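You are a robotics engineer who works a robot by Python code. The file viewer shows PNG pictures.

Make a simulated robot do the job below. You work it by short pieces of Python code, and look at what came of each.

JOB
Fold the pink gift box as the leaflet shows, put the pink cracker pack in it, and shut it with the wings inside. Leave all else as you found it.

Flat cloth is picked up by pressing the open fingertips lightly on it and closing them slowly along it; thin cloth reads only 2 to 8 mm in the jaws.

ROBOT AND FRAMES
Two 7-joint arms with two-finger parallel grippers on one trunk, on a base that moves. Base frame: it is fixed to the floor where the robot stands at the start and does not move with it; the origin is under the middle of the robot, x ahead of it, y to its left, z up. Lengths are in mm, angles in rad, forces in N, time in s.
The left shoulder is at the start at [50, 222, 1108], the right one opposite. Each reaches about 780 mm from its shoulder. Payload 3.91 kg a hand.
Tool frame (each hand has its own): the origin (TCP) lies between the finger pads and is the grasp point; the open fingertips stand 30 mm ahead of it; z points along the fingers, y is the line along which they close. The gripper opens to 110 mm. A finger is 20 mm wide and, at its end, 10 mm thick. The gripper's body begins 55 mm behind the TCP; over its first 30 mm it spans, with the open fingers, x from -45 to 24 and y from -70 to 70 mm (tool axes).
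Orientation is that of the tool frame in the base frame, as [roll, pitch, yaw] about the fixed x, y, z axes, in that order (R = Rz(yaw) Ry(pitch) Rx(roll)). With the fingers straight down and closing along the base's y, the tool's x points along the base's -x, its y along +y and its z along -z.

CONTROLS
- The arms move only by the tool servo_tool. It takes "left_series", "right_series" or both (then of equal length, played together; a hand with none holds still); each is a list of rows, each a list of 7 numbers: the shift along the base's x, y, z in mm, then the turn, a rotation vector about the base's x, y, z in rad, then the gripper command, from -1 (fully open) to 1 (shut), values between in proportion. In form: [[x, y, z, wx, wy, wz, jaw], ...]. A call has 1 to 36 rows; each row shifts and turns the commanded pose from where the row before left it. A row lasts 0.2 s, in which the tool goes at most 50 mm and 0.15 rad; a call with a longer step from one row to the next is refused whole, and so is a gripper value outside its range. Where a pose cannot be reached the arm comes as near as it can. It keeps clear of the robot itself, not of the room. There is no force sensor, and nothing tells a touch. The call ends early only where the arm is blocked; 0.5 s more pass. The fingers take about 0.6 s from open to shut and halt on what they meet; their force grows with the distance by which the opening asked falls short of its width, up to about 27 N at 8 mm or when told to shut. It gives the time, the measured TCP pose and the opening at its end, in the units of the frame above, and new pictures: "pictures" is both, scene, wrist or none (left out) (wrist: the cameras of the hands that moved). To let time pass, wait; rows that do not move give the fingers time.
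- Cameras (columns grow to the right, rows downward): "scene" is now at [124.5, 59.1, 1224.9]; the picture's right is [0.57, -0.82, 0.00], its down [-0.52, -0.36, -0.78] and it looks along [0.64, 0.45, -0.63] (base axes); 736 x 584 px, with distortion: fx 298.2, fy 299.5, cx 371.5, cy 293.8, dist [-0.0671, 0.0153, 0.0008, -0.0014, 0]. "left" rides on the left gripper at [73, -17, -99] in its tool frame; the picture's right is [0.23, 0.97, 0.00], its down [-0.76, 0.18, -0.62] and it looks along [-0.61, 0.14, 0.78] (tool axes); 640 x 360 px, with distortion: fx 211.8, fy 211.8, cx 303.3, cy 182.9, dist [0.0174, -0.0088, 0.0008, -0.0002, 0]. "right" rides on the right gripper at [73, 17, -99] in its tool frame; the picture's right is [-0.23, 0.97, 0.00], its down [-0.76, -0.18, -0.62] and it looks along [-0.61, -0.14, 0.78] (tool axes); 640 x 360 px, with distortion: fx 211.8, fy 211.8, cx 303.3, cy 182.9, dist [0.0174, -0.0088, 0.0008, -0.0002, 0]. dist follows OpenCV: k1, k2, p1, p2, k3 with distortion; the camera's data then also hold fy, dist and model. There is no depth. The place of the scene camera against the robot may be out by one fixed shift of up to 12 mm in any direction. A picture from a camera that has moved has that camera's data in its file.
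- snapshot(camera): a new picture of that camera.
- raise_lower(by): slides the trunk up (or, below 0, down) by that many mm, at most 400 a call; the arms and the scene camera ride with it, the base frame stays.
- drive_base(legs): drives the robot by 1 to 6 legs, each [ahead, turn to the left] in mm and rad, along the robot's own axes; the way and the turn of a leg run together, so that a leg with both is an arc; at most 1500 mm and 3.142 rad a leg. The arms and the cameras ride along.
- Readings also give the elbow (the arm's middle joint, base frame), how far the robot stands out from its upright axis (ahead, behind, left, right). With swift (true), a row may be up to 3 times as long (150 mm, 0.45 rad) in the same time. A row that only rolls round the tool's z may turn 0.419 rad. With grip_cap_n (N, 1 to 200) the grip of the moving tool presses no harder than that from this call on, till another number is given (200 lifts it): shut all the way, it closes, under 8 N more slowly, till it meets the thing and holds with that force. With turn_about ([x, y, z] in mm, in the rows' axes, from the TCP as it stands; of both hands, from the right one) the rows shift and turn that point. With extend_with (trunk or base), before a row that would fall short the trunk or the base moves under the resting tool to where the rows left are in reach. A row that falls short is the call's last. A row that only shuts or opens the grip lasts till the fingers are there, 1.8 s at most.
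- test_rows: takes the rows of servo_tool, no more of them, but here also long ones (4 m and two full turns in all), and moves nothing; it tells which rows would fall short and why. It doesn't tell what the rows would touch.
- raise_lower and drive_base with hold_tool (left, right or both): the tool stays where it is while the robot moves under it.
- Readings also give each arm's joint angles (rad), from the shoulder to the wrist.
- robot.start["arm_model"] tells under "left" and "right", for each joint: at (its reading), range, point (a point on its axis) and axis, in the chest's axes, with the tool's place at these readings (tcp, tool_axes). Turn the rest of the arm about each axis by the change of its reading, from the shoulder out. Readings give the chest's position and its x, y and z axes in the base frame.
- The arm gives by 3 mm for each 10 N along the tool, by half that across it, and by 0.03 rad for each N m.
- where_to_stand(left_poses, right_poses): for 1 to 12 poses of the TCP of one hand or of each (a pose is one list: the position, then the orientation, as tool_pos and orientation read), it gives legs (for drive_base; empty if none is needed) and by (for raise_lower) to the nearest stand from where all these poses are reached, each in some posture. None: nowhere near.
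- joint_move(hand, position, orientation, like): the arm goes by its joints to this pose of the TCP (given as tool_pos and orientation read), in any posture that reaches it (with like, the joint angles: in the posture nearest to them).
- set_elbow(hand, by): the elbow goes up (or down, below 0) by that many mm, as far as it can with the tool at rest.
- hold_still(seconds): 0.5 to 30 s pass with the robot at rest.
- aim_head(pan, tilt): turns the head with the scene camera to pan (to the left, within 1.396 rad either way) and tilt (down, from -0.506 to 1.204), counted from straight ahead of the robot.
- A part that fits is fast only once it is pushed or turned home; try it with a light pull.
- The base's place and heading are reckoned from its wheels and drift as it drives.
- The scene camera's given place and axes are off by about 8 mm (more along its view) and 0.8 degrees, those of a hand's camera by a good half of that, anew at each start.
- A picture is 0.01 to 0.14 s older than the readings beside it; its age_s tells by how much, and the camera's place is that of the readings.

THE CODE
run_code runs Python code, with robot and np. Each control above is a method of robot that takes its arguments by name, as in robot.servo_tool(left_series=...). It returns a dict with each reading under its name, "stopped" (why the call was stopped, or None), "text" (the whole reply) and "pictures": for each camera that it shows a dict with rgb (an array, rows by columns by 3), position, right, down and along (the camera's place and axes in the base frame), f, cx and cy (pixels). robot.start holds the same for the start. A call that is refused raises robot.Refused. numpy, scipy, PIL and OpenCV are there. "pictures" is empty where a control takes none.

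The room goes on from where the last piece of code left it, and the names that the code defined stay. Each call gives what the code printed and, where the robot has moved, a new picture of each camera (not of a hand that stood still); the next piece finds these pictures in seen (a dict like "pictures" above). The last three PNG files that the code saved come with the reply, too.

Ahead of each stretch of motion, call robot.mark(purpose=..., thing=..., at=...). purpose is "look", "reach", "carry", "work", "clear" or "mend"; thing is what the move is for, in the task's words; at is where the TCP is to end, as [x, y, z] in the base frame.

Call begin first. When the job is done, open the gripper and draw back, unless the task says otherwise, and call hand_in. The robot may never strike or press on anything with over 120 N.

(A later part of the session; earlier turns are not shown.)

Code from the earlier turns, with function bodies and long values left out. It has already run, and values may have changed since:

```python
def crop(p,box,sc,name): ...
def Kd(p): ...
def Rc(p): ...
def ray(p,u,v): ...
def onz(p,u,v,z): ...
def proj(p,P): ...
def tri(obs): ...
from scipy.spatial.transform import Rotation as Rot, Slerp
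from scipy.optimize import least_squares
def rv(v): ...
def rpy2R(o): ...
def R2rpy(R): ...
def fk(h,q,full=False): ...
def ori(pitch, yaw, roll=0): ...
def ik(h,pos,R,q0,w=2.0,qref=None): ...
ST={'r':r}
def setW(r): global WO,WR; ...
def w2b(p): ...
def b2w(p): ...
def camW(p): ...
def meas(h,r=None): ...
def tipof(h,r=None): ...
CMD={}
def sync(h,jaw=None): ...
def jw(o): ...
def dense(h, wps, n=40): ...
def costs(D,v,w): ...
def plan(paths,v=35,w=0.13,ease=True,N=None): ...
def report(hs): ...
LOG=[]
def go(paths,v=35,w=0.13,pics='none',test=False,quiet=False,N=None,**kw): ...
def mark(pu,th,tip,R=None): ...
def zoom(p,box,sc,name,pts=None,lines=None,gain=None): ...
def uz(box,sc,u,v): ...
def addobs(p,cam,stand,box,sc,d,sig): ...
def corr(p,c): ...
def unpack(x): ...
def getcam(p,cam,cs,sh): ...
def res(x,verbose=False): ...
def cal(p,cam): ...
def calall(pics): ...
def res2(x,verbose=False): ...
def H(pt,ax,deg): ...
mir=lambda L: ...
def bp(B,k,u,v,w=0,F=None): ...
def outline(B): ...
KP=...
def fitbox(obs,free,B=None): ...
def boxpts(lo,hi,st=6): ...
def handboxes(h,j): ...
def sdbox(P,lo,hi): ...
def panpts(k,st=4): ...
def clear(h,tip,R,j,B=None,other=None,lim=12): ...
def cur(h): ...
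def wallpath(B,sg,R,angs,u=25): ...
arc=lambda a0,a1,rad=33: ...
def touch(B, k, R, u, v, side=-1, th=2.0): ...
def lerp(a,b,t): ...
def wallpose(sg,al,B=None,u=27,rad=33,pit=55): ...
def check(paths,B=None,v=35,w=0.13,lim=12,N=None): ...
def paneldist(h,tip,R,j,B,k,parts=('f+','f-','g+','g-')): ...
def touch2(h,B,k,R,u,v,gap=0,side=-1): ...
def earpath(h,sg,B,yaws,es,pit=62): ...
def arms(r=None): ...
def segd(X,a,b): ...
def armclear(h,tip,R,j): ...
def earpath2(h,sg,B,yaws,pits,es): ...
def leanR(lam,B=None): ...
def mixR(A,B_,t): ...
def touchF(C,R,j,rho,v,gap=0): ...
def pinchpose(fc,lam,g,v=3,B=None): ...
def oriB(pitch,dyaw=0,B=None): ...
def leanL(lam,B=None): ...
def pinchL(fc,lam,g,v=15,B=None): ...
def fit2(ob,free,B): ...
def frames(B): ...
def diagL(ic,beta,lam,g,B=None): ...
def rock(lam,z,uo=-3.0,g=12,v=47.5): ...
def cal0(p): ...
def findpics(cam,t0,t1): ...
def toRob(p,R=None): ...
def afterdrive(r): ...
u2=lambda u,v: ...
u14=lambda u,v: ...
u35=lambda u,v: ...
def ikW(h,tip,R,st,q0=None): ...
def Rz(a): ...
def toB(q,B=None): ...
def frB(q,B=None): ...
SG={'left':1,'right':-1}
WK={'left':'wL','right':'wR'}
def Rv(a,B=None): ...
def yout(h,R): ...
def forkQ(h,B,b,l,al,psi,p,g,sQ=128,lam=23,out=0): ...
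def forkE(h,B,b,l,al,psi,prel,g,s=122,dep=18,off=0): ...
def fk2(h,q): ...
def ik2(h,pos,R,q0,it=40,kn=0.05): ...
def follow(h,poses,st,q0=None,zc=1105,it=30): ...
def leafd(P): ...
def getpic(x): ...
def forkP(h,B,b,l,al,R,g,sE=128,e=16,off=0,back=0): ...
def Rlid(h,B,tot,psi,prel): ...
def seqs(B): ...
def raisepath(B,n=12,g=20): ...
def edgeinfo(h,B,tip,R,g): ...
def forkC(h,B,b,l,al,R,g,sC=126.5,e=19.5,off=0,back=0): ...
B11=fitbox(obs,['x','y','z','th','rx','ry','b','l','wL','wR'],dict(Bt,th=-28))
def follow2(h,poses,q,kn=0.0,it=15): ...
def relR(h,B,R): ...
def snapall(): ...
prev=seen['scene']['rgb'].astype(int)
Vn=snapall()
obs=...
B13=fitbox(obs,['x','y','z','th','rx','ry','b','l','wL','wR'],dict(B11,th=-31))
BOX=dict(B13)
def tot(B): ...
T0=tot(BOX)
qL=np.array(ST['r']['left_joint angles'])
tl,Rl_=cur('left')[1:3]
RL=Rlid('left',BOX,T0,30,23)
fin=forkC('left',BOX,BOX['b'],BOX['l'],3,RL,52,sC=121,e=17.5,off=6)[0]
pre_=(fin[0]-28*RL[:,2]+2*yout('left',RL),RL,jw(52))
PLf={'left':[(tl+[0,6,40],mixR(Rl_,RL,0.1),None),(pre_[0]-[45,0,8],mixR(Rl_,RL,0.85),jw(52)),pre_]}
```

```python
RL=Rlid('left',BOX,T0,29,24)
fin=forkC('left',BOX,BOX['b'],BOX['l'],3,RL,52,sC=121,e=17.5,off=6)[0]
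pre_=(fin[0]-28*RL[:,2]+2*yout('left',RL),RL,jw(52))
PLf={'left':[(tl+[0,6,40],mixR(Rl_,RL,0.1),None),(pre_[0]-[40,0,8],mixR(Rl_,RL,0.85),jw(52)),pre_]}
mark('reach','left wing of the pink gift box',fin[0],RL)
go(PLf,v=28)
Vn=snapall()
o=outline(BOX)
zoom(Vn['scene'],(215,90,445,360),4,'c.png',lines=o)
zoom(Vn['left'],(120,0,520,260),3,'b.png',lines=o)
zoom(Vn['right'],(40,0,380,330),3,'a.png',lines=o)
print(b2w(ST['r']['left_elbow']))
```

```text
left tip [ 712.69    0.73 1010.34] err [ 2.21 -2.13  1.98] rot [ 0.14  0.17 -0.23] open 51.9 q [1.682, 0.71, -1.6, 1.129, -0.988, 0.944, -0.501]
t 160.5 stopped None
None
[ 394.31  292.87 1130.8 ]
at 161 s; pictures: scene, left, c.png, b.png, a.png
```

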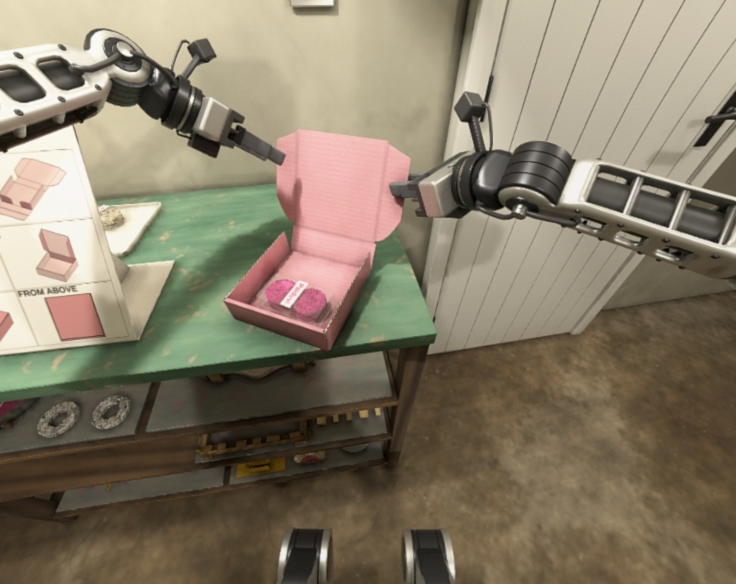

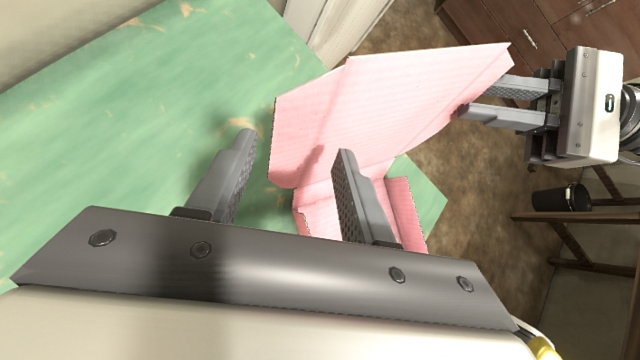

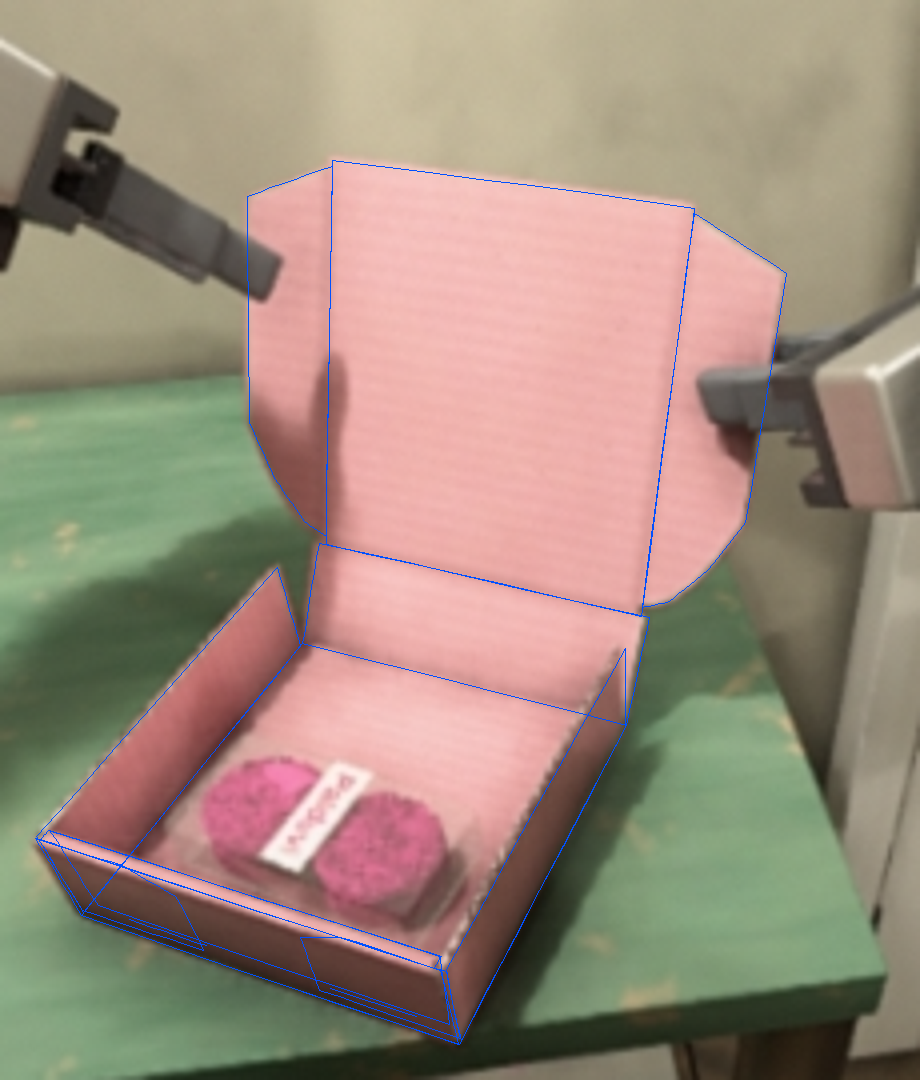

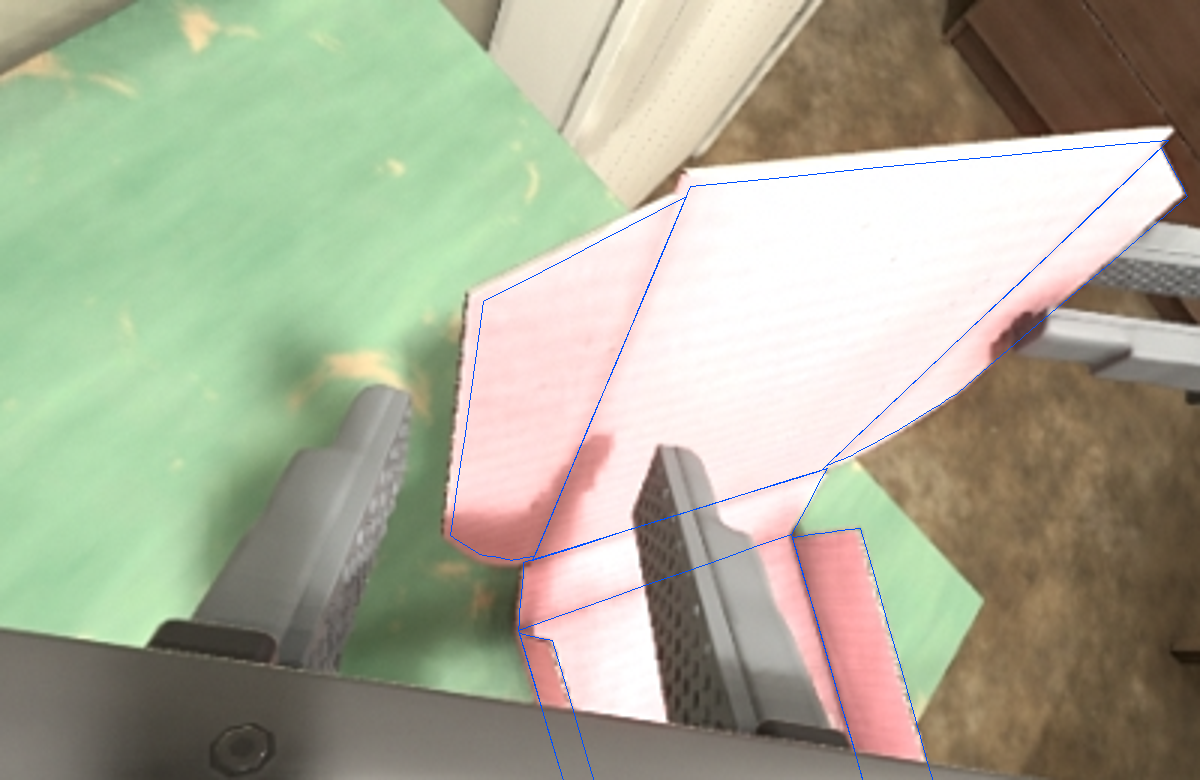

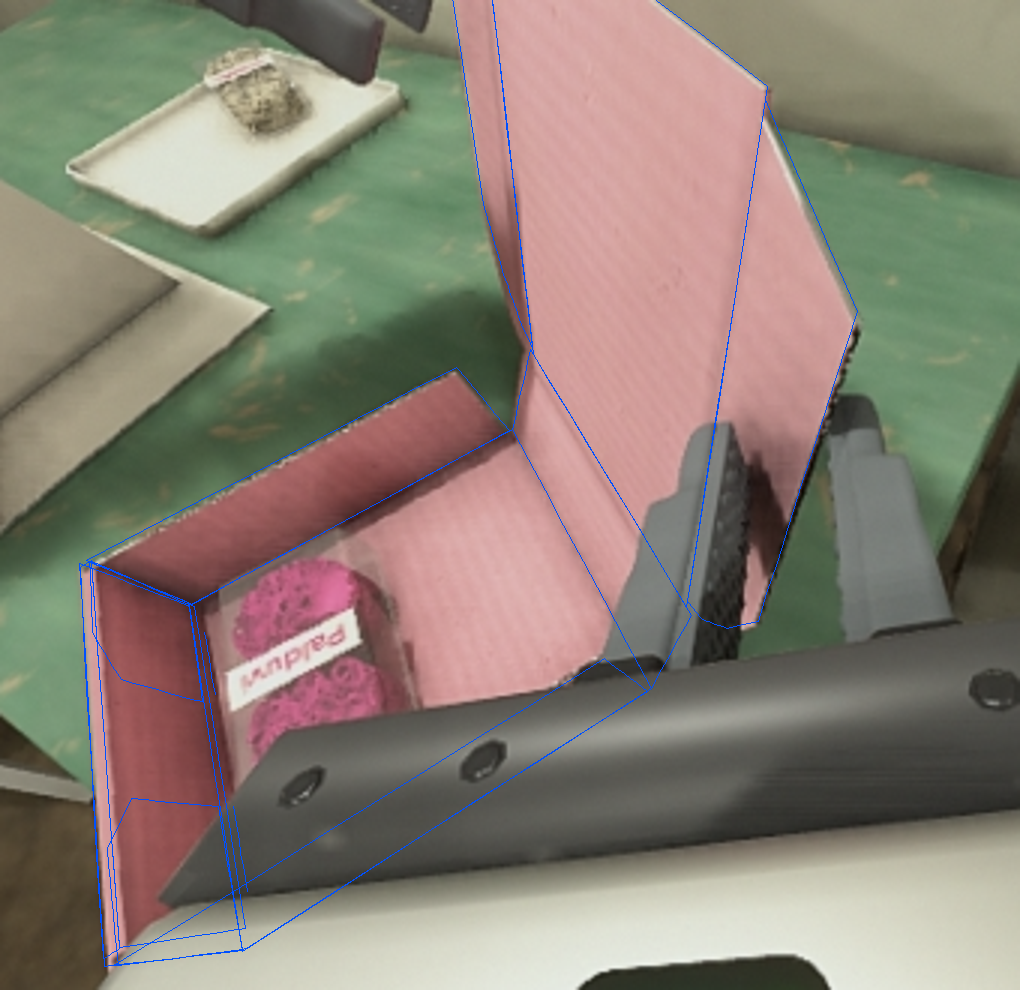

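```python
zoom(Vn['left'],(250,30,530,210),4.4,'b.png')
zoom(Vn['right'],(240,0,380,230),4.5,'a.png')
```

```text
at 161 s; pictures: b.png, a.png
```

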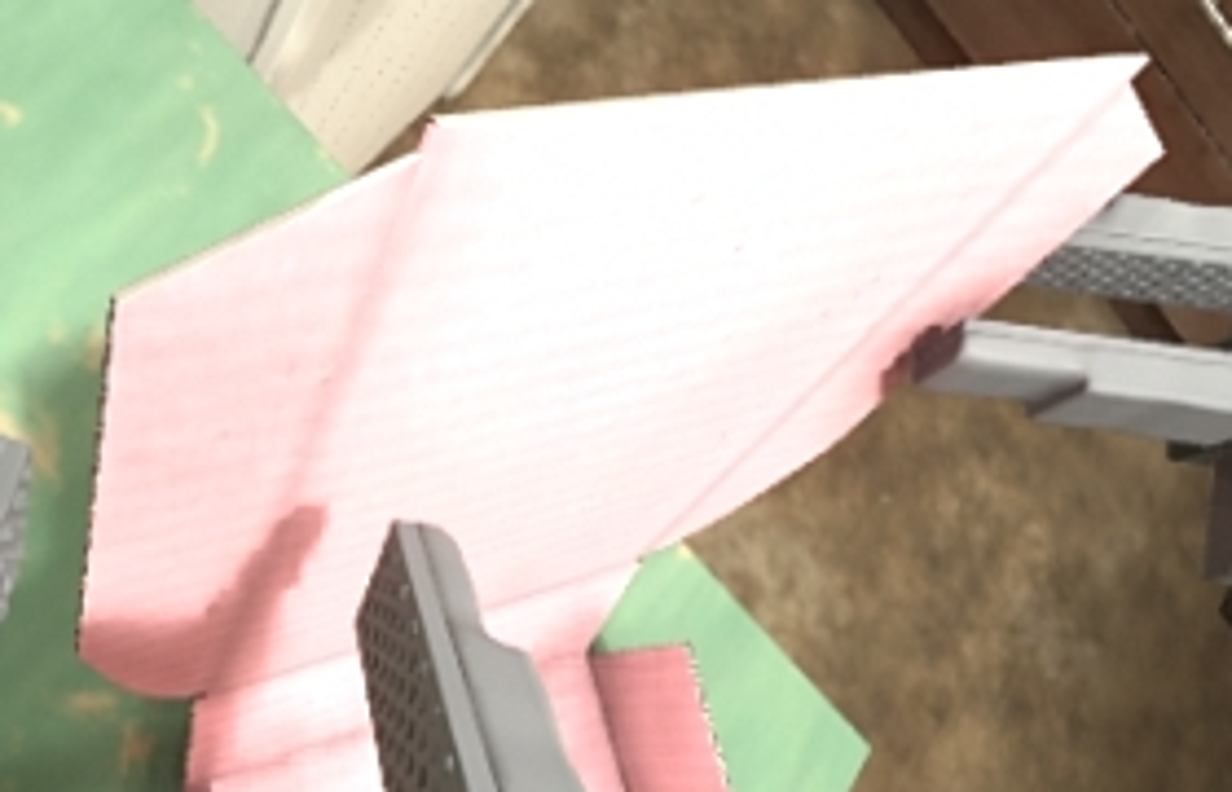

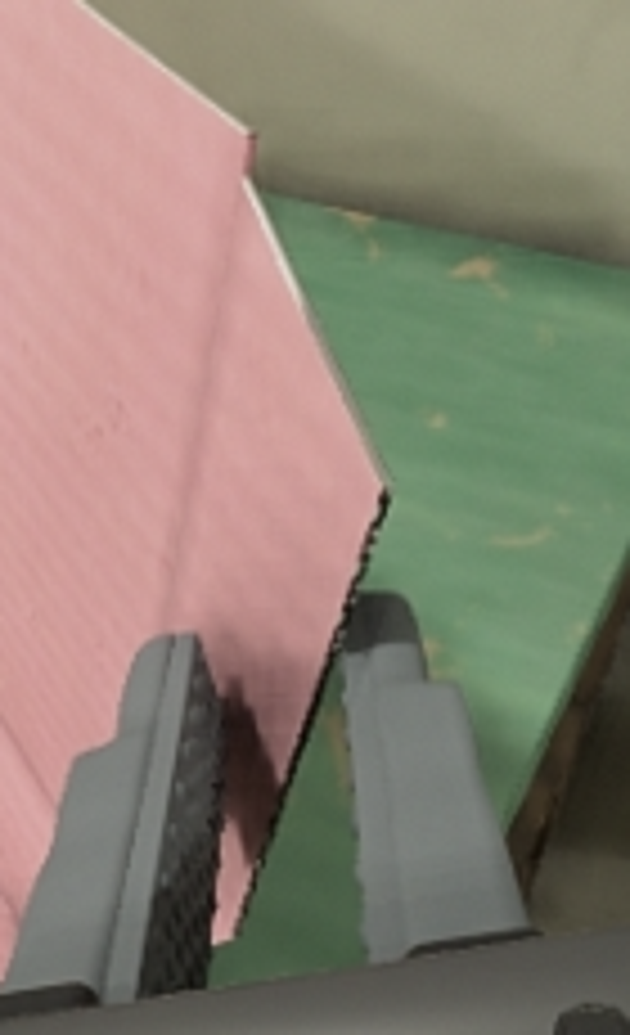

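```python
oL=[(Vn['left'],(250,30),4.4,{'lBL':(434,120),'lBR':(1147,58),'wL':(114,299),'wR':(1163,152),'wL2':(78,654),'sRB':(690,644),'bBR':(589,652),'bTR':(638,563)})]
BLf=fitbox(oL,['x','y','z','wL'],BOX)
oR=[(Vn['right'],(240,0),4.5,{'lBR':(253,135),'wR':(386,492),'wR2':(239,936)}),(Vn['right'],(40,0),3.2,{'sLB':(486,396),'fTL':(90,609),'bBL':(549,463)})]
BRf=fitbox(oR,['x','y','z','wR'],BOX)
def camtool(h,p):
    # hand pose that goes with the picture p (from the reading), as tip,R
    return tipof(h),meas(h)[1]
print('L',edgeinfo('left',BLf,tipof('left'),meas('left')[1],52), np.round(tipof('left')-cur('left')[1],1))
print('R',edgeinfo('right',BRf,tipof('right'),meas('right')[1],20.1), np.round(tipof('right')-cur('right')[1],1))
# pad line in the right picture
tR_,RR_=tipof('right'),meas('right')[1]
for e in (0,5,10,15,20,25):
    q=tR_+10*RR_[:,0]+10*RR_[:,1]-e*RR_[:,2]
    print(e,np.round((proj(Vn['right'],q)[0]-[240,0])*4.5))
```

```text
{'x': 465.9, 'y': 16.8, 'z': 845.9, 'wL': 3.8} res [-0.9  0.7 -0.   0.7  0.8  0.   2.5 -1.3 -0.6 -0.3 -0.4 -0.6 -0.3  0.6  0.2 -2.3]
{'x': 462.7, 'y': 13.5, 'z': 842.1, 'wR': 4.8} res [ 0.2  2.2  0.1 -2.  -0.1  0.9  0.9 -0.1 -0.7 -1.4 -1.1 -0.1]
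L {-10: {'s': np.float64(101.0), 'e': np.float64(-14.7), 'gap': np.float64(5.7)}, 0: {'s': np.float64(112.0), 'e': np.float64(-10.2), 'gap': np.float64(5.7)}, 10: {'s': np.float64(123.0), 'e': np.float64(-5.7), 'gap': np.float64(5.7)}} [ 2.1 -2.1  1.9]
R {-10: {'s': np.float64(99.1), 'e': np.float64(13.5), 'gap': np.float64(10.1)}, 0: {'s': np.float64(110.4), 'e': np.float64(15.9), 'gap': np.float64(5.4)}, 10: {'s': np.float64(121.8), 'e': np.float64(18.3), 'gap': np.float64(0.7)}} [-0.9  0.4  0.6]
0 [334. 595.]
5 [335. 610.]
10 [336. 626.]
15 [338. 643.]
20 [340. 661.]
25 [341. 680.]
at 161 s; pictures: none, as the robot has not moved
```

```python
def mkrows(P):
    rows={}
    for h,L in P.items():
        p,R,j=CMD[h]; out=[]
        for tip,R2,j2 in L:
            R2=R if R2 is None else R2; j2=j if j2 is None else j2
            p2=np.array(tip)-30*R2[:,2]
            out.append([*(WR@(p2-p)),*(WR@Rot.from_matrix(R2@R.T).as_rotvec()),float(j2)])
            p,R,j=p2,R2,j2
        rows[h]=(np.array(out),[p,R,j])
    return rows
def gorows(P,test=False,**kw):
    rows=mkrows(P); a={h+'_series':rows[h][0].tolist() for h in rows}
    if test:
        for h in rows: print(h,'max step %.1f mm %.3f rad'%(np.linalg.norm(rows[h][0][:,:3],axis=1).max(),np.linalg.norm(rows[h][0][:,3:6],axis=1).max()))
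        print(robot.test_rows(**a)['text'][:500]); return
    r=robot.servo_tool(**a,**kw); ST['r']=r; LOG.append(r)
    if r['stopped'] is None:
        for h in rows: CMD[h]=rows[h][1]
    report(list(rows))
    if r['stopped'] is not None: raise RuntimeError(r['text'])
    return r
print(np.allclose(w2b(np.array([100.,0,0]))-w2b(np.zeros(3)),WR@np.array([100.,0,0])))
def padpt(h,tip,R,g,e,gap=0): return tip+10*R[:,0]+(g/2-gap)*yout(h,R)-e*R[:,2]
ER=padpt('right',*cur('right')[1:3],20.1,16.5); EL=padpt('left',*cur('left')[1:3],52,-5.7,5.7)
print('span',np.linalg.norm(ER-EL))
Bm=dict(BOX,wL=4,wR=4)
OFF={'right':ER-bp(Bm,'wR',343,-121.2,-1),'left':EL-bp(Bm,'wL',345,121.2,-1)}
print({h:np.round(Rz(-BOX['th'])@OFF[h],1) for h in OFF})
def poseC(h,B,al,R,g,sC=121,e=16.5,gap=0):
    Bt=dict(B); Bt[WK[h]]=al
    E=bp(Bt,WK[h],222+sC,SG[h]*121.2,-1)+OFF[h]
    return (E-10*R[:,0]+e*R[:,2]-(g/2-gap)*yout(h,R),R,jw(g))
Rr0=cur('right')[2]; Rr1=Rlid('right',BOX,T0+3,27,22)
Rl0=cur('left')[2]; Rl1=Rlid('left',BOX,T0+2,27,22)
#        left: e, gap, g, al, t      right: g, al, t
sch=[((2,5.7,52,4,0),(20,4,0)),((11,5.5,52,4,0),(20,4,0.04)),((17,4,48,4,0),(20,4,0.16)),((17,1,40,4,0.1),(20,4,0.30)),((17,0,32,4,0.25),(20,4,0.45)),
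     ((17,0,25,7,0.4),(20,5,0.60)),((17,0,19,14,0.55),(17,12,0.74)),((17,0,14.5,22,0.7),(14,21,0.86)),((17,0,11.2,29,0.85),(11,29,0.95)),((17,0,8,36,1),(8,36,1)),((17,0,8,36,1),(8,36,1))]
S1P={'left':[],'right':[]}
for (e,gap,g,al,t),(g2,al2,t2) in sch:
    a=poseC('left',BOX,al,mixR(Rl0,Rl1,t),g,sC=122,e=e,gap=gap); b_=poseC('right',BOX,al2,mixR(Rr0,Rr1,t2),g2)
    S1P['left'].append(a); S1P['right'].append(b_)
    Bt=dict(BOX,wL=al,wR=al2)
    print(np.round(toB(a[0])),clear('left',a[0]-OFF['left'],a[1],a[2],Bt,None,6),np.round(toB(b_[0])),clear('right',b_[0]-OFF['right'],b_[1],b_[2],Bt,('left',*a),6))
gorows(S1P,test=True)
```

```text
True
span 246.5245842233078
{'right': array([ 1.8,  0. , -1.5]), 'left': array([-1.9,  4.2,  0.6])}
[225. 109. 159.] {'f-:wL': 4.7} [ 241. -107.  145.] {'f+:wR': -0.7, 'f-:wR': 2.1}
[230. 105. 153.] {'f-:wL': 4.5} [ 241. -107.  145.] {'f+:wR': -0.7, 'f-:wR': 2.0}
[234. 103. 149.] {'f-:wL': 3.0} [ 241. -107.  145.] {'f+:wR': -0.7, 'f-:wR': 1.9}
[235. 103. 149.] {'f-:wL': 0.0, 'g-:wL': 5.1} [ 242. -107.  145.] {'f+:wR': -0.8, 'f-:wR': 2.2}
[236. 106. 149.] {'f+:l': 5.3, 'f+:wL': 3.3, 'f-:wL': -1.0, 'g-:wL': 5.1} [ 242. -107.  145.] {'f+:wR': -0.8, 'f-:wR': 2.2}
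[236. 109. 149.] {'f+:wL': 0.8, 'f-:wL': -1.0, 'g-:wL': 5.1} [ 242. -107.  146.] {'f+:wR': -0.9, 'f-:wR': 1.2, 'g+:wR': 6.0}
[233. 111. 150.] {'f+:wL': 0.1, 'f-:wL': -1.0, 'g-:wL': 5.2} [ 238. -107.  147.] {'f+:wR': -0.9, 'f-:wR': 1.2, 'g+:wR': 5.9}
[229. 111. 152.] {'f+:wL': 0.0, 'f-:wL': -1.0, 'g-:wL': 5.2} [ 234. -107.  149.] {'f+:wR': -0.9, 'f-:wR': 0.6, 'g+:wR': 5.8}
[226. 111. 153.] {'f+:wL': 0.3, 'f-:wL': -1.0, 'g-:wL': 5.2} [ 230. -106.  151.] {'f+:wR': -1.0, 'f-:wR': 0.5, 'g+:wR': 5.8}
[223. 110. 154.] {'f+:wL': -0.7, 'f-:wL': -1.0, 'g-:wL': 5.3} [ 226. -105.  152.] {'f+:wR': -1.0, 'f-:wR': -0.5, 'g+:wR': 5.8}
[223. 110. 154.] {'f+:wL': -0.7, 'f-:wL': -1.0, 'g-:wL': 5.3} [ 226. -105.  152.] {'f+:wR': -1.0, 'f-:wR': -0.5, 'g+:wR': 5.8}
left max step 9.0 mm 0.011 rad
right max step 6.1 mm 0.108 rad
every row is in reach
at 161 s; pictures: scene
```

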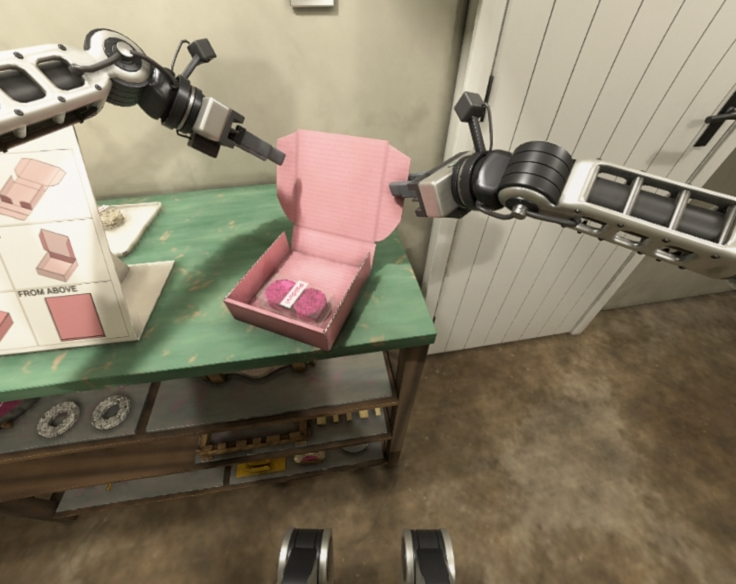

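```python
mark('work','wings of the pink gift box',S1P['left'][-1][0],S1P['left'][-1][1])
gorows(S1P)
Vn=snapall()
Bt=dict(BOX,wL=36,wR=36); o=outline(Bt)
zoom(Vn['scene'],(215,90,445,360),4,'c.png',lines=o)
zoom(Vn['left'],(180,0,580,260),3,'b.png',lines=o)
zoom(Vn['right'],(60,0,460,260),3,'a.png',lines=o)
```

```text
left tip [711.48  -1.71 999.29] err [ 0.17 -0.77  1.9 ] rot [ 0.05  0.2  -0.07] open 8.1 q [1.644, 0.763, -1.604, 1.237, -1.033, 0.803, -0.461]
right tip [ 606.7  -187.16  994.8 ] err [-1.33  1.64 -0.4 ] rot [-0.07  0.01 -0.09] open 8.7 q [1.386, 0.483, -1.288, 1.854, -2.51, 1.379, 1.279]
t 163.4 stopped None
None
at 163 s; pictures: scene, right, left, c.png, b.png, a.png
```

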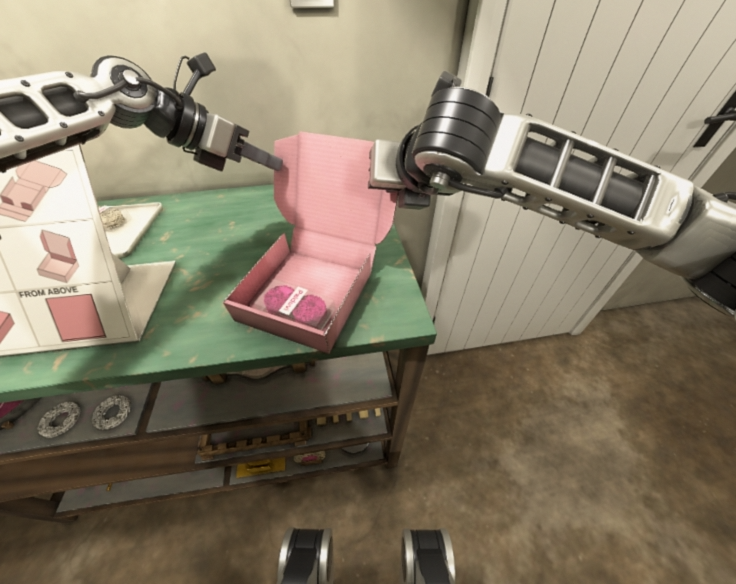

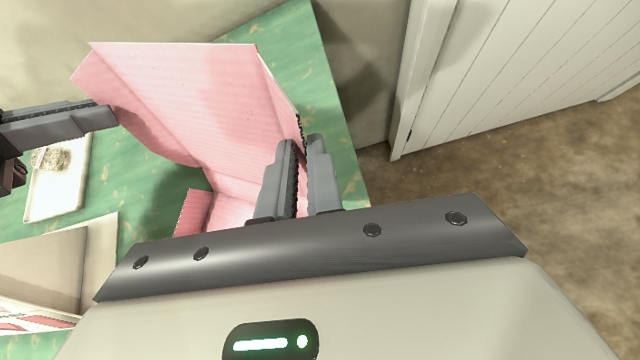

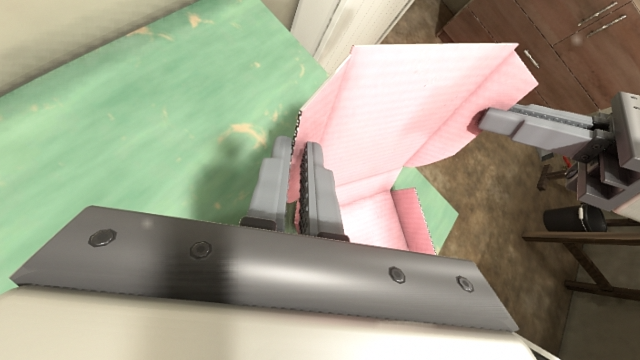

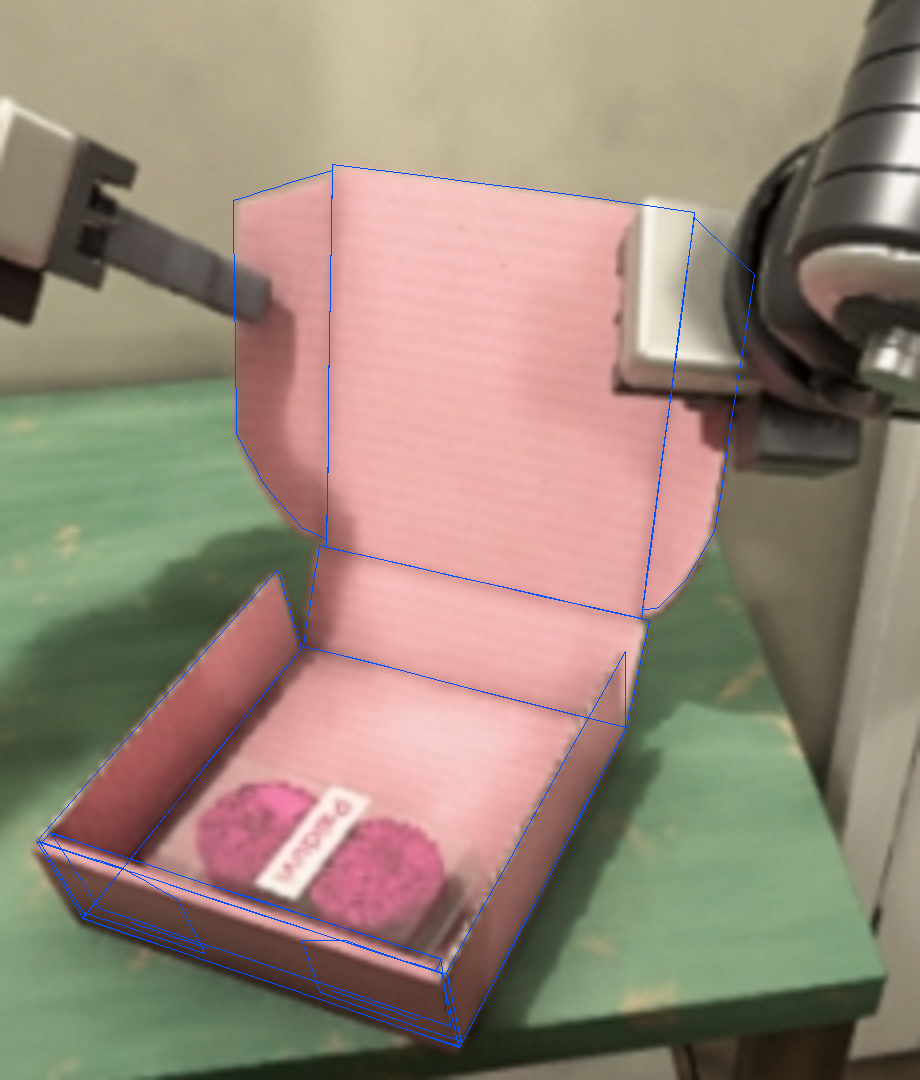

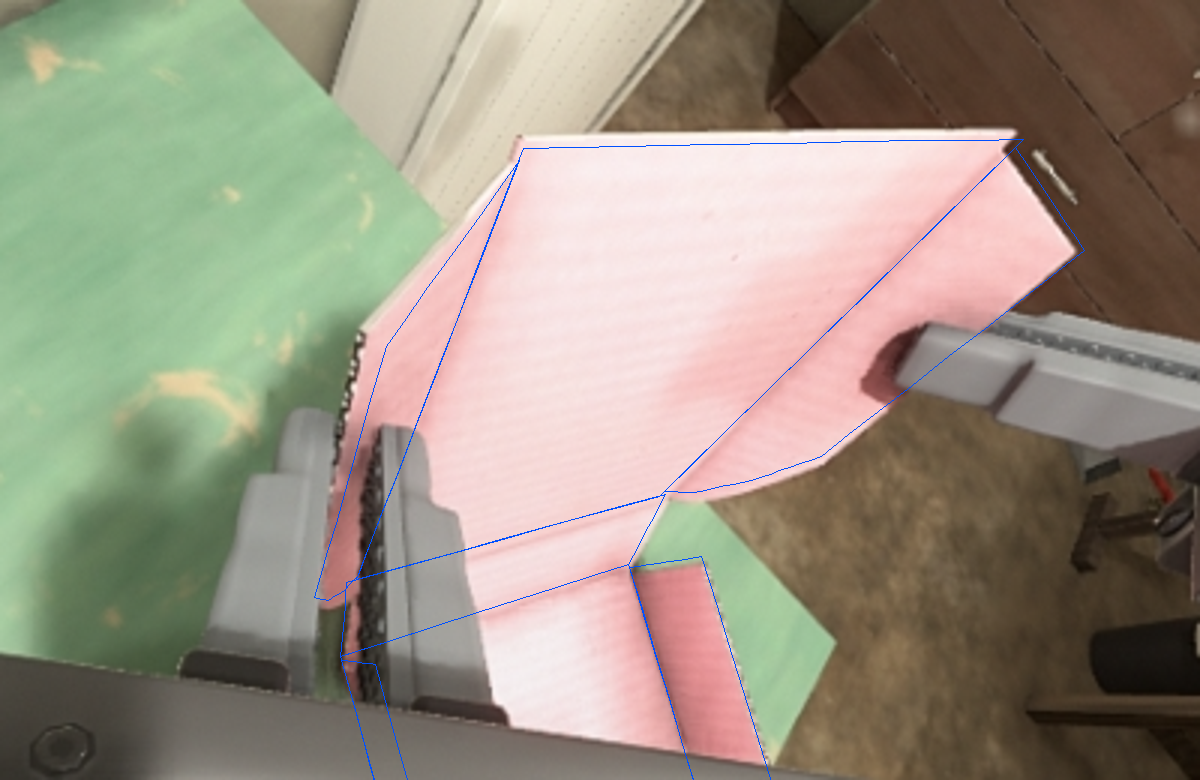

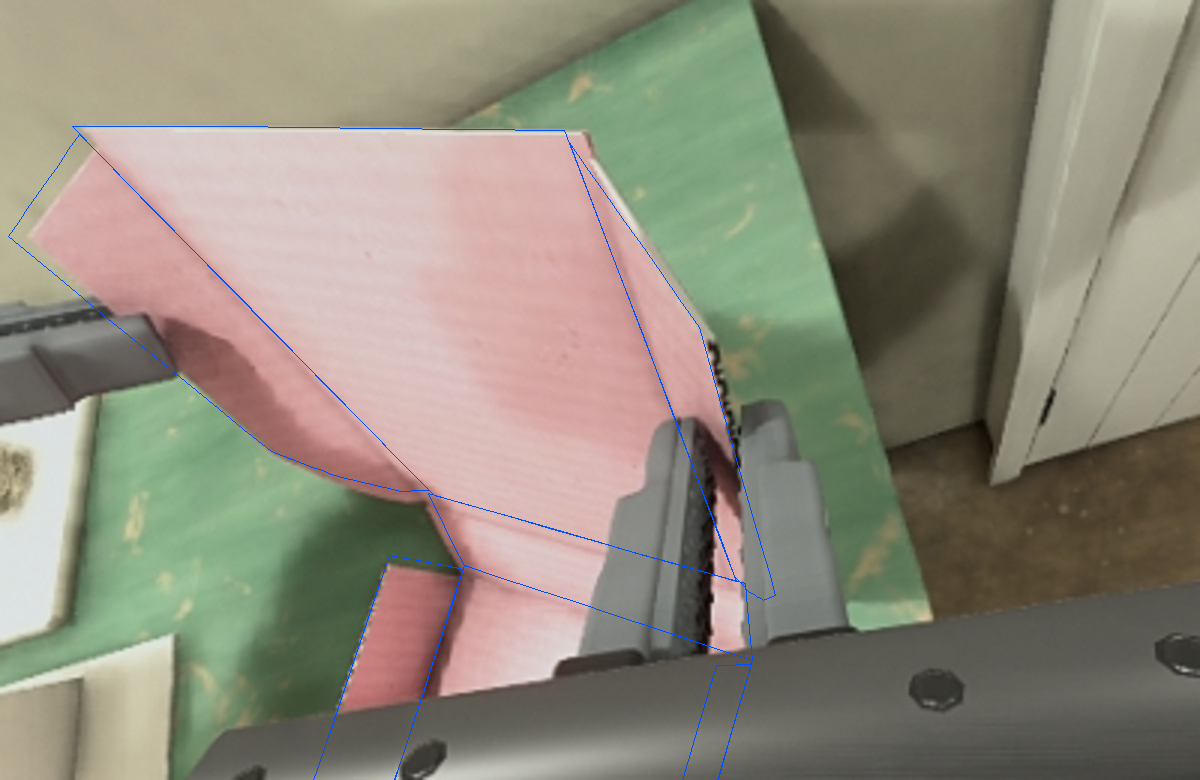

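```python
zoom(Vn['scene'],(215,120,425,360),4.5,'c.png')
zoom(Vn['left'],(260,30,560,260),4,'b.png')
zoom(Vn['right'],(60,30,360,260),4,'a.png')
```

```text
at 163 s; pictures: c.png, b.png, a.png
```

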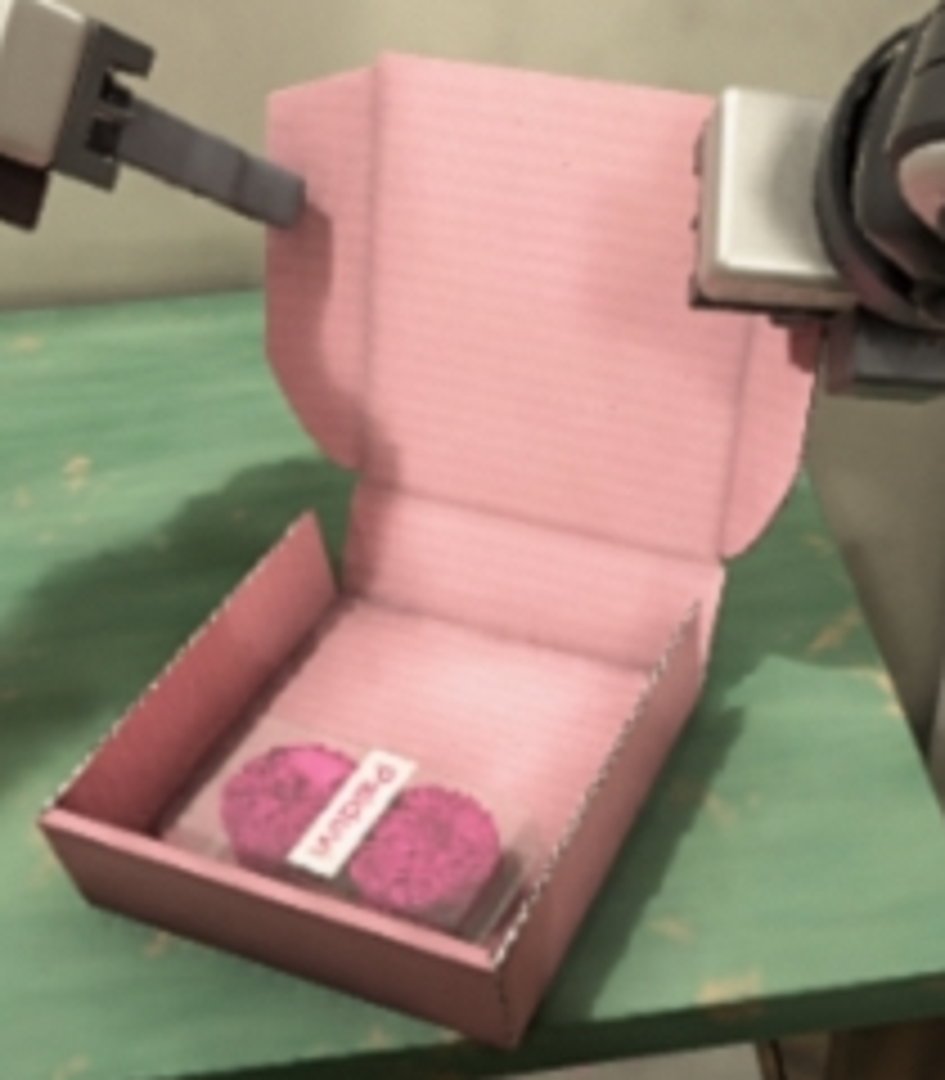

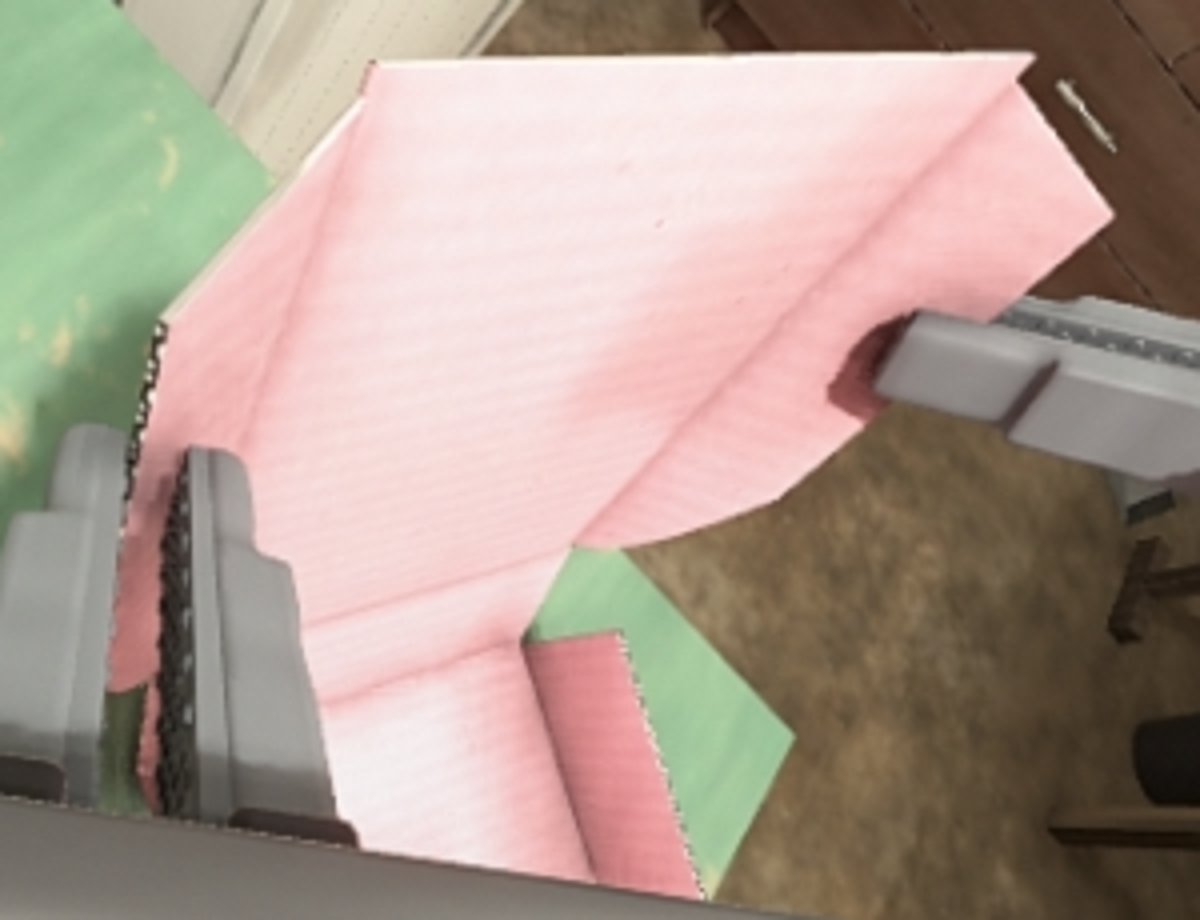

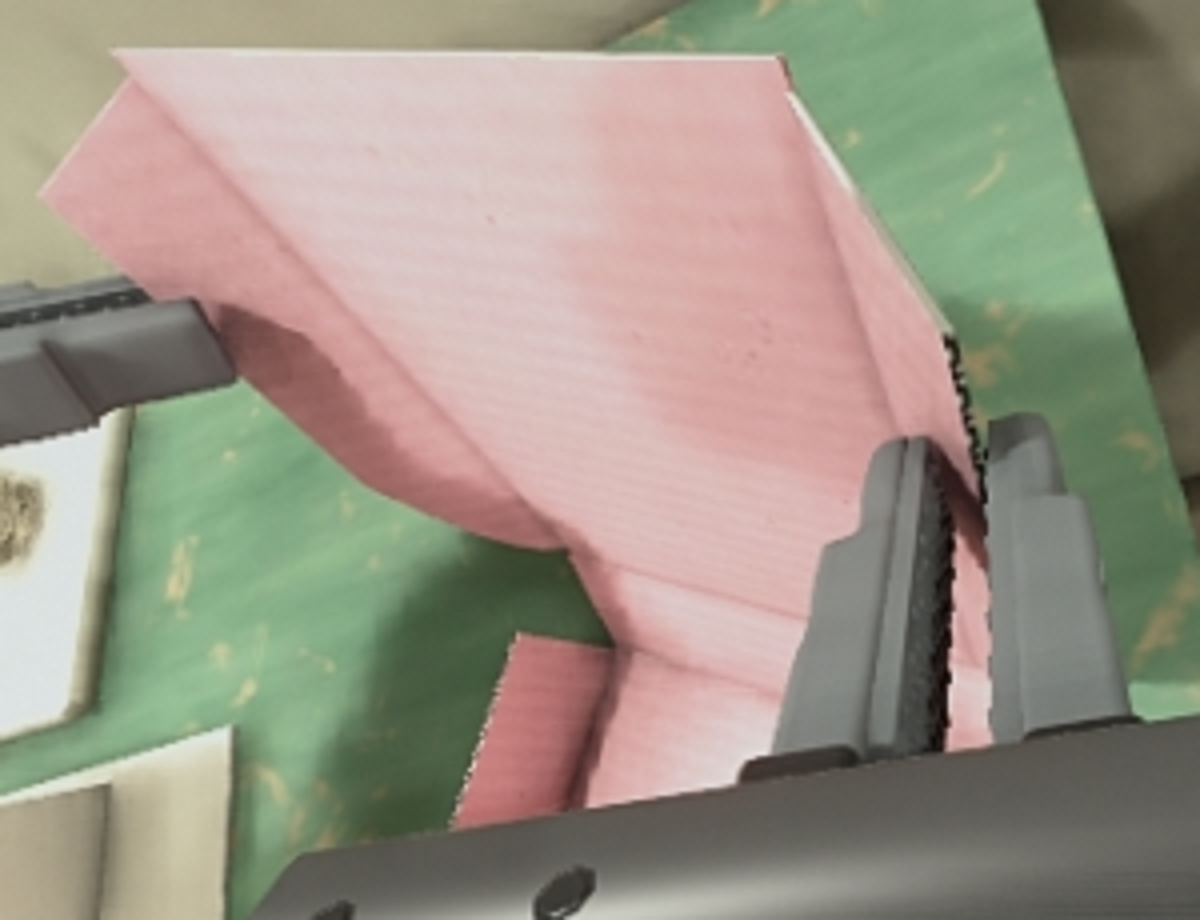

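```python
def getpar(B,k):
    return B['o']['xyz'.index(k)] if k in 'xyz' and len(k)==1 else B[k]
def setpar(B,free,x):
    B=dict(B,o=B['o'].copy())
    for k,v in zip(free,x):
        if k in ('x','y','z'): B['o']['xyz'.index(k)]=v
        else: B[k]=v
    return B
def shiftcam(p,d):
    q=dict(p); q['position']=np.array(p['position'])+d[:3]; Rr=rv(d[3:6])
    for k in ('right','down','along'): q[k]=Rr@np.array(p[k])
    return q
def fit3(obs,free,B,ground=True):
    names=sorted({o[0] for o in obs}); n=len(free)
    def f(x,show=False):
        Bt=setpar(B,free,x[:n]); F=frames(Bt); r=[]
        for c,p,b0,sc,pts in obs:
            d=x[n+6*names.index(c):][:6]; q=shiftcam(p,d)
            for k,(u,v) in pts.items():
                e=proj(q,bp(Bt,*KP[k],F=F))[0]-(np.array(b0)+np.array([u,v])/sc)
                r+=list(e/(0.6 if c=='scene' else 1.0))
                if show and np.abs(e).max()>1.6: print(c,k,np.round(e,1))
        for i,c in enumerate(names):
            d=x[n+6*i:][:6]; r+=list(d[:3]/(1.0 if c=='scene' else 1.5))+list(d[3:]/0.003)
        if ground:
            zs=[bp(Bt,*KP[k],F=F)[2] for k in ('cL','cR','bBL','bBR')]; r.append((min(zs)-842.3)/0.5)
        return np.array(r)
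    s=least_squares(f,np.r_[[getpar(B,k) for k in free],np.zeros(6*len(names))],x_scale=np.r_[np.ones(n),np.tile([1,1,1,.003,.003,.003],len(names))])
    f(s.x,True); sd=np.sqrt(np.diag(np.linalg.pinv(s.jac.T@s.jac)))
    print({k:'%.1f±%.1f'%(v,e) for k,v,e in zip(free,s.x,sd)},'rms %.2f'%np.sqrt((s.fun**2).mean()))
    D={c:s.x[n+6*i:][:6] for i,c in enumerate(names)}; print({c:np.round(d[:3],1).tolist() for c,d in D.items()})
    return setpar(B,free,s.x[:n]),D
def handpose(h,p,d):
    t,R=tipof(h),meas(h)[1]; Rr=rv(d[3:6]); c=np.array(p['position'])
    return c+d[:3]+Rr@(t-c),Rr@R
def Qinfo(h,B,tip,R,g):
    Ft=frames(B)[WK[h]]; Q=tip+10*R[:,0]+g/2*yout(h,R); q=np.linalg.inv(Ft)@np.r_[Q,1]
    return dict(s=round(q[0]-222,1),lam=round(abs(q[1])-80.5,1),w=round(q[2],1))
obs=[('scene',Vn['scene'],(215,120),4.5,{'lBL':(382,53),'wL':(268,97),'wL2':(267,350),'wR2':(803,462),'sLB':(311,510),'sRB':(699,598),'fTL':(39,823),'fTR':(494,972),'cL':(87,902),'cR':(515,1049),'bTR':(723,568)}),
     ('left',Vn['left'],(260,30),4,{'lBL':(373,63),'lBR':(1033,55),'wL':(163,323),'wR':(1113,214),'wR2':(778,499),'sRB':(621,631),'bBR':(522,641)}),
     ('right',Vn['right'],(60,30),4,{'lBL':(112,49),'lBR':(783,58),'wL':(40,195),'wR':(950,336),'wL2':(370,486),'sLB':(517,634),'bBL':(617,649)})]
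B14,D=fit3(obs,['x','y','z','th','rx','ry','b','l','wL','wR'],dict(BOX,wL=36,wR=36))
for h,g in (('left',8.1),('right',8.7)):
    t,R=handpose(h,Vn[h],D[h]); print(h,np.round(t-cur(h)[1],1),edgeinfo(h,B14,t,R,g)[10],Qinfo(h,B14,t,R,g),relR(h,B14,R))
for k in ['cL','cR','bBL','bBR']: print(k,np.round(bp(B14,*KP[k]),1))
```

```text
left wR [ 1.6 -0.5]
{'x': '460.1±1.1', 'y': '15.2±1.1', 'z': '842.3±0.5', 'th': '-29.7±0.2', 'rx': '-0.0±0.2', 'ry': '-3.7±0.3', 'b': '47.6±1.4', 'l': '17.7±1.6', 'wL': '31.7±1.0', 'wR': '38.9±0.9'} rms 0.88
{'left': [-0.8, -1.6, -1.0], 'right': [2.4, 1.6, 0.2], 'scene': [-0.7, 0.0, 0.4]}
left [-0.8 -2.5  0.9] {'s': np.float64(121.2), 'e': np.float64(11.3), 'gap': np.float64(-1.2)} {'s': np.float64(117.5), 'lam': np.float64(31.0), 'w': np.float64(-5.6)} {'psi': np.float64(26.1), 'prel': np.float64(15.9), 'roll': np.float64(-3.0)}
right [ 1.2  3.3 -0.2] {'s': np.float64(121.6), 'e': np.float64(20.2), 'gap': np.float64(-1.9)} {'s': np.float64(115.2), 'lam': np.float64(22.5), 'w': np.float64(-7.4)} {'psi': np.float64(25.7), 'prel': np.float64(14.8), 'roll': np.float64(3.6)}
cL [502.2  89.  842.3]
cR [418.  -58.6 842.3]
bBL [650.5   3.8 853.4]
bBR [ 566.9 -142.9  853.5]
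at 163 s; pictures: none, as the robot has not moved
```

```python
BOX=dict(B14); HP={h:handpose(h,Vn[h],D[h]) for h in SG}
OFF={h:cur(h)[1]-HP[h][0] for h in SG}
EI={h:edgeinfo(h,BOX,*HP[h],8.4) for h in SG}; print(EI)
def Rrel(h,B,psi,prel,roll):
    T=tot(B); R=Rlid(h,B,T,psi,prel)
    return R@Rot.from_euler('z',roll,degrees=True).as_matrix()
def relR(h,B,R):
    M=(Rv(tot(B)-90,B)@Rz(B['th'])).T@R
    z=M[:,2]; psi=-SG[h]*np.degrees(np.arctan2(z[1],z[0])); pr=np.degrees(np.arcsin(-z[2]))
    d=Rlid(h,B,tot(B),psi,pr).T@R
    return np.round([psi,pr,np.degrees(np.arctan2(d[1,0],d[0,0]))],1)
rel0={h:relR(h,BOX,cur(h)[2]) for h in SG}; print(rel0)
def poseS(h,B,R,g,side,s,e,gap):
    E=bp(B,WK[h],222+s,SG[h]*121.2,-1)
    return (E-side*R[:,0]+e*R[:,2]-(g/2-gap)*yout(h,R)+OFF[h],R,jw(g))
# which roll sign lifts the upper side of the left pad off the edge?
for ro in (-6,0,6):
    R=Rrel('left',BOX,26,20,ro); a=poseS('left',BOX,R,8.4,0,111,8.4,0)
    print(ro,{k:v['gap'] for k,v in edgeinfo('left',BOX,a[0]-OFF['left'],R,8.4).items()})
    R=Rrel('right',BOX,26,20,ro); a=poseS('right',BOX,R,8.4,0,111,17,0)
    print('  R',{k:v['gap'] for k,v in edgeinfo('right',BOX,a[0]-OFF['right'],R,8.4).items()})
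qq={h:np.array(ST['r'][h+'_joint angles']) for h in SG}
Bf=dict(BOX,rx=0,ry=0)
for h in SG:
    S=[forkQ(h,Bf,54,42,55,26,32,14,sQ=111,lam=24)[0],forkQ(h,Bf,56,46,104,26,30,14,sQ=111,lam=24)[0],forkQ(h,Bf,62,56,102,42,30,60,sQ=111,lam=24)[0],forkQ(h,Bf,78,63,102,45,32,60,sQ=111,lam=24)[0],forkQ(h,Bf,90,66,102,46,34,60,sQ=111,lam=24)[0]]
    for s_,x in zip(S,follow2(h,S,qq[h],0.02)): print(h,np.round(s_[0]),np.round(x[0],2),'e%.1f'%x[1],leafd(x[2]),np.round(x[2][5]))
```

```text
{'left': {-10: {'s': np.float64(100.0), 'e': np.float64(4.3), 'gap': np.float64(-0.6)}, 0: {'s': np.float64(110.6), 'e': np.float64(7.8), 'gap': np.float64(-0.8)}, 10: {'s': np.float64(121.2), 'e': np.float64(11.3), 'gap': np.float64(-1.1)}}, 'right': {-10: {'s': np.float64(100.5), 'e': np.float64(13.7), 'gap': np.float64(-1.3)}, 0: {'s': np.float64(111.1), 'e': np.float64(17.0), 'gap': np.float64(-1.7)}, 10: {'s': np.float64(121.6), 'e': np.float64(20.2), 'gap': np.float64(-2.0)}}}
{'left': array([26.5, 19.1,  1.6]), 'right': array([26.3, 18.2, -2. ])}
-6 {-10: np.float64(-1.0), 0: np.float64(0.0), 10: np.float64(1.0)}
  R {-10: np.float64(1.0), 0: np.float64(-0.0), 10: np.float64(-1.0)}
0 {-10: np.float64(0.0), 0: np.float64(0.0), 10: np.float64(-0.0)}
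  R {-10: np.float64(-0.0), 0: np.float64(-0.0), 10: np.float64(0.0)}
6 {-10: np.float64(1.1), 0: np.float64(0.0), 10: np.float64(-1.1)}
  R {-10: np.float64(-1.1), 0: np.float64(-0.0), 10: np.float64(1.1)}
left [647.  13. 982.] [ 1.58  1.03 -1.6   1.72 -1.38  0.55 -0.23] e0.0 96 [ 542.  168. 1099.]
left [623.   5. 978.] [ 1.48  1.08 -1.51  1.84 -1.54  0.52 -0.09] e0.0 113 [ 516.  162. 1088.]
left [575.  16. 964.] [ 1.29  1.15 -1.33  1.83 -1.08  0.67 -0.72] e0.0 89 [ 515.  197. 1074.]
left [539.  38. 933.] [ 1.15  1.25 -1.26  1.92 -1.05  0.69 -0.83] e0.0 89 [ 490.  218. 1050.]
left [521.  49. 907.] [ 1.05  1.29 -1.22  1.95 -1.07  0.69 -0.87] e0.0 86 [ 477.  226. 1030.]
right [ 557. -145.  982.] [ 1.51  0.38 -1.53  2.01 -2.63  1.56  1.52] e0.0 404 [ 371. -133. 1098.]
right [ 552. -120.  978.] [ 1.59  0.29 -1.64  2.   -2.63  1.57  1.65] e0.0 382 [ 362. -107. 1088.]
right [518. -84. 964.] [ 1.56  0.36 -1.67  2.14 -2.69  1.38  1.56] e0.0 395 [ 332. -124. 1074.]
right [480. -64. 933.] [ 1.49  0.31 -1.71  2.2  -2.75  1.44  1.6 ] e0.0 392 [ 300. -114. 1050.]
right [462. -55. 907.] [ 1.43  0.28 -1.75  2.21 -2.79  1.47  1.61] e0.0 386 [ 287. -106. 1030.]
at 163 s; pictures: none, as the robot has not moved
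```

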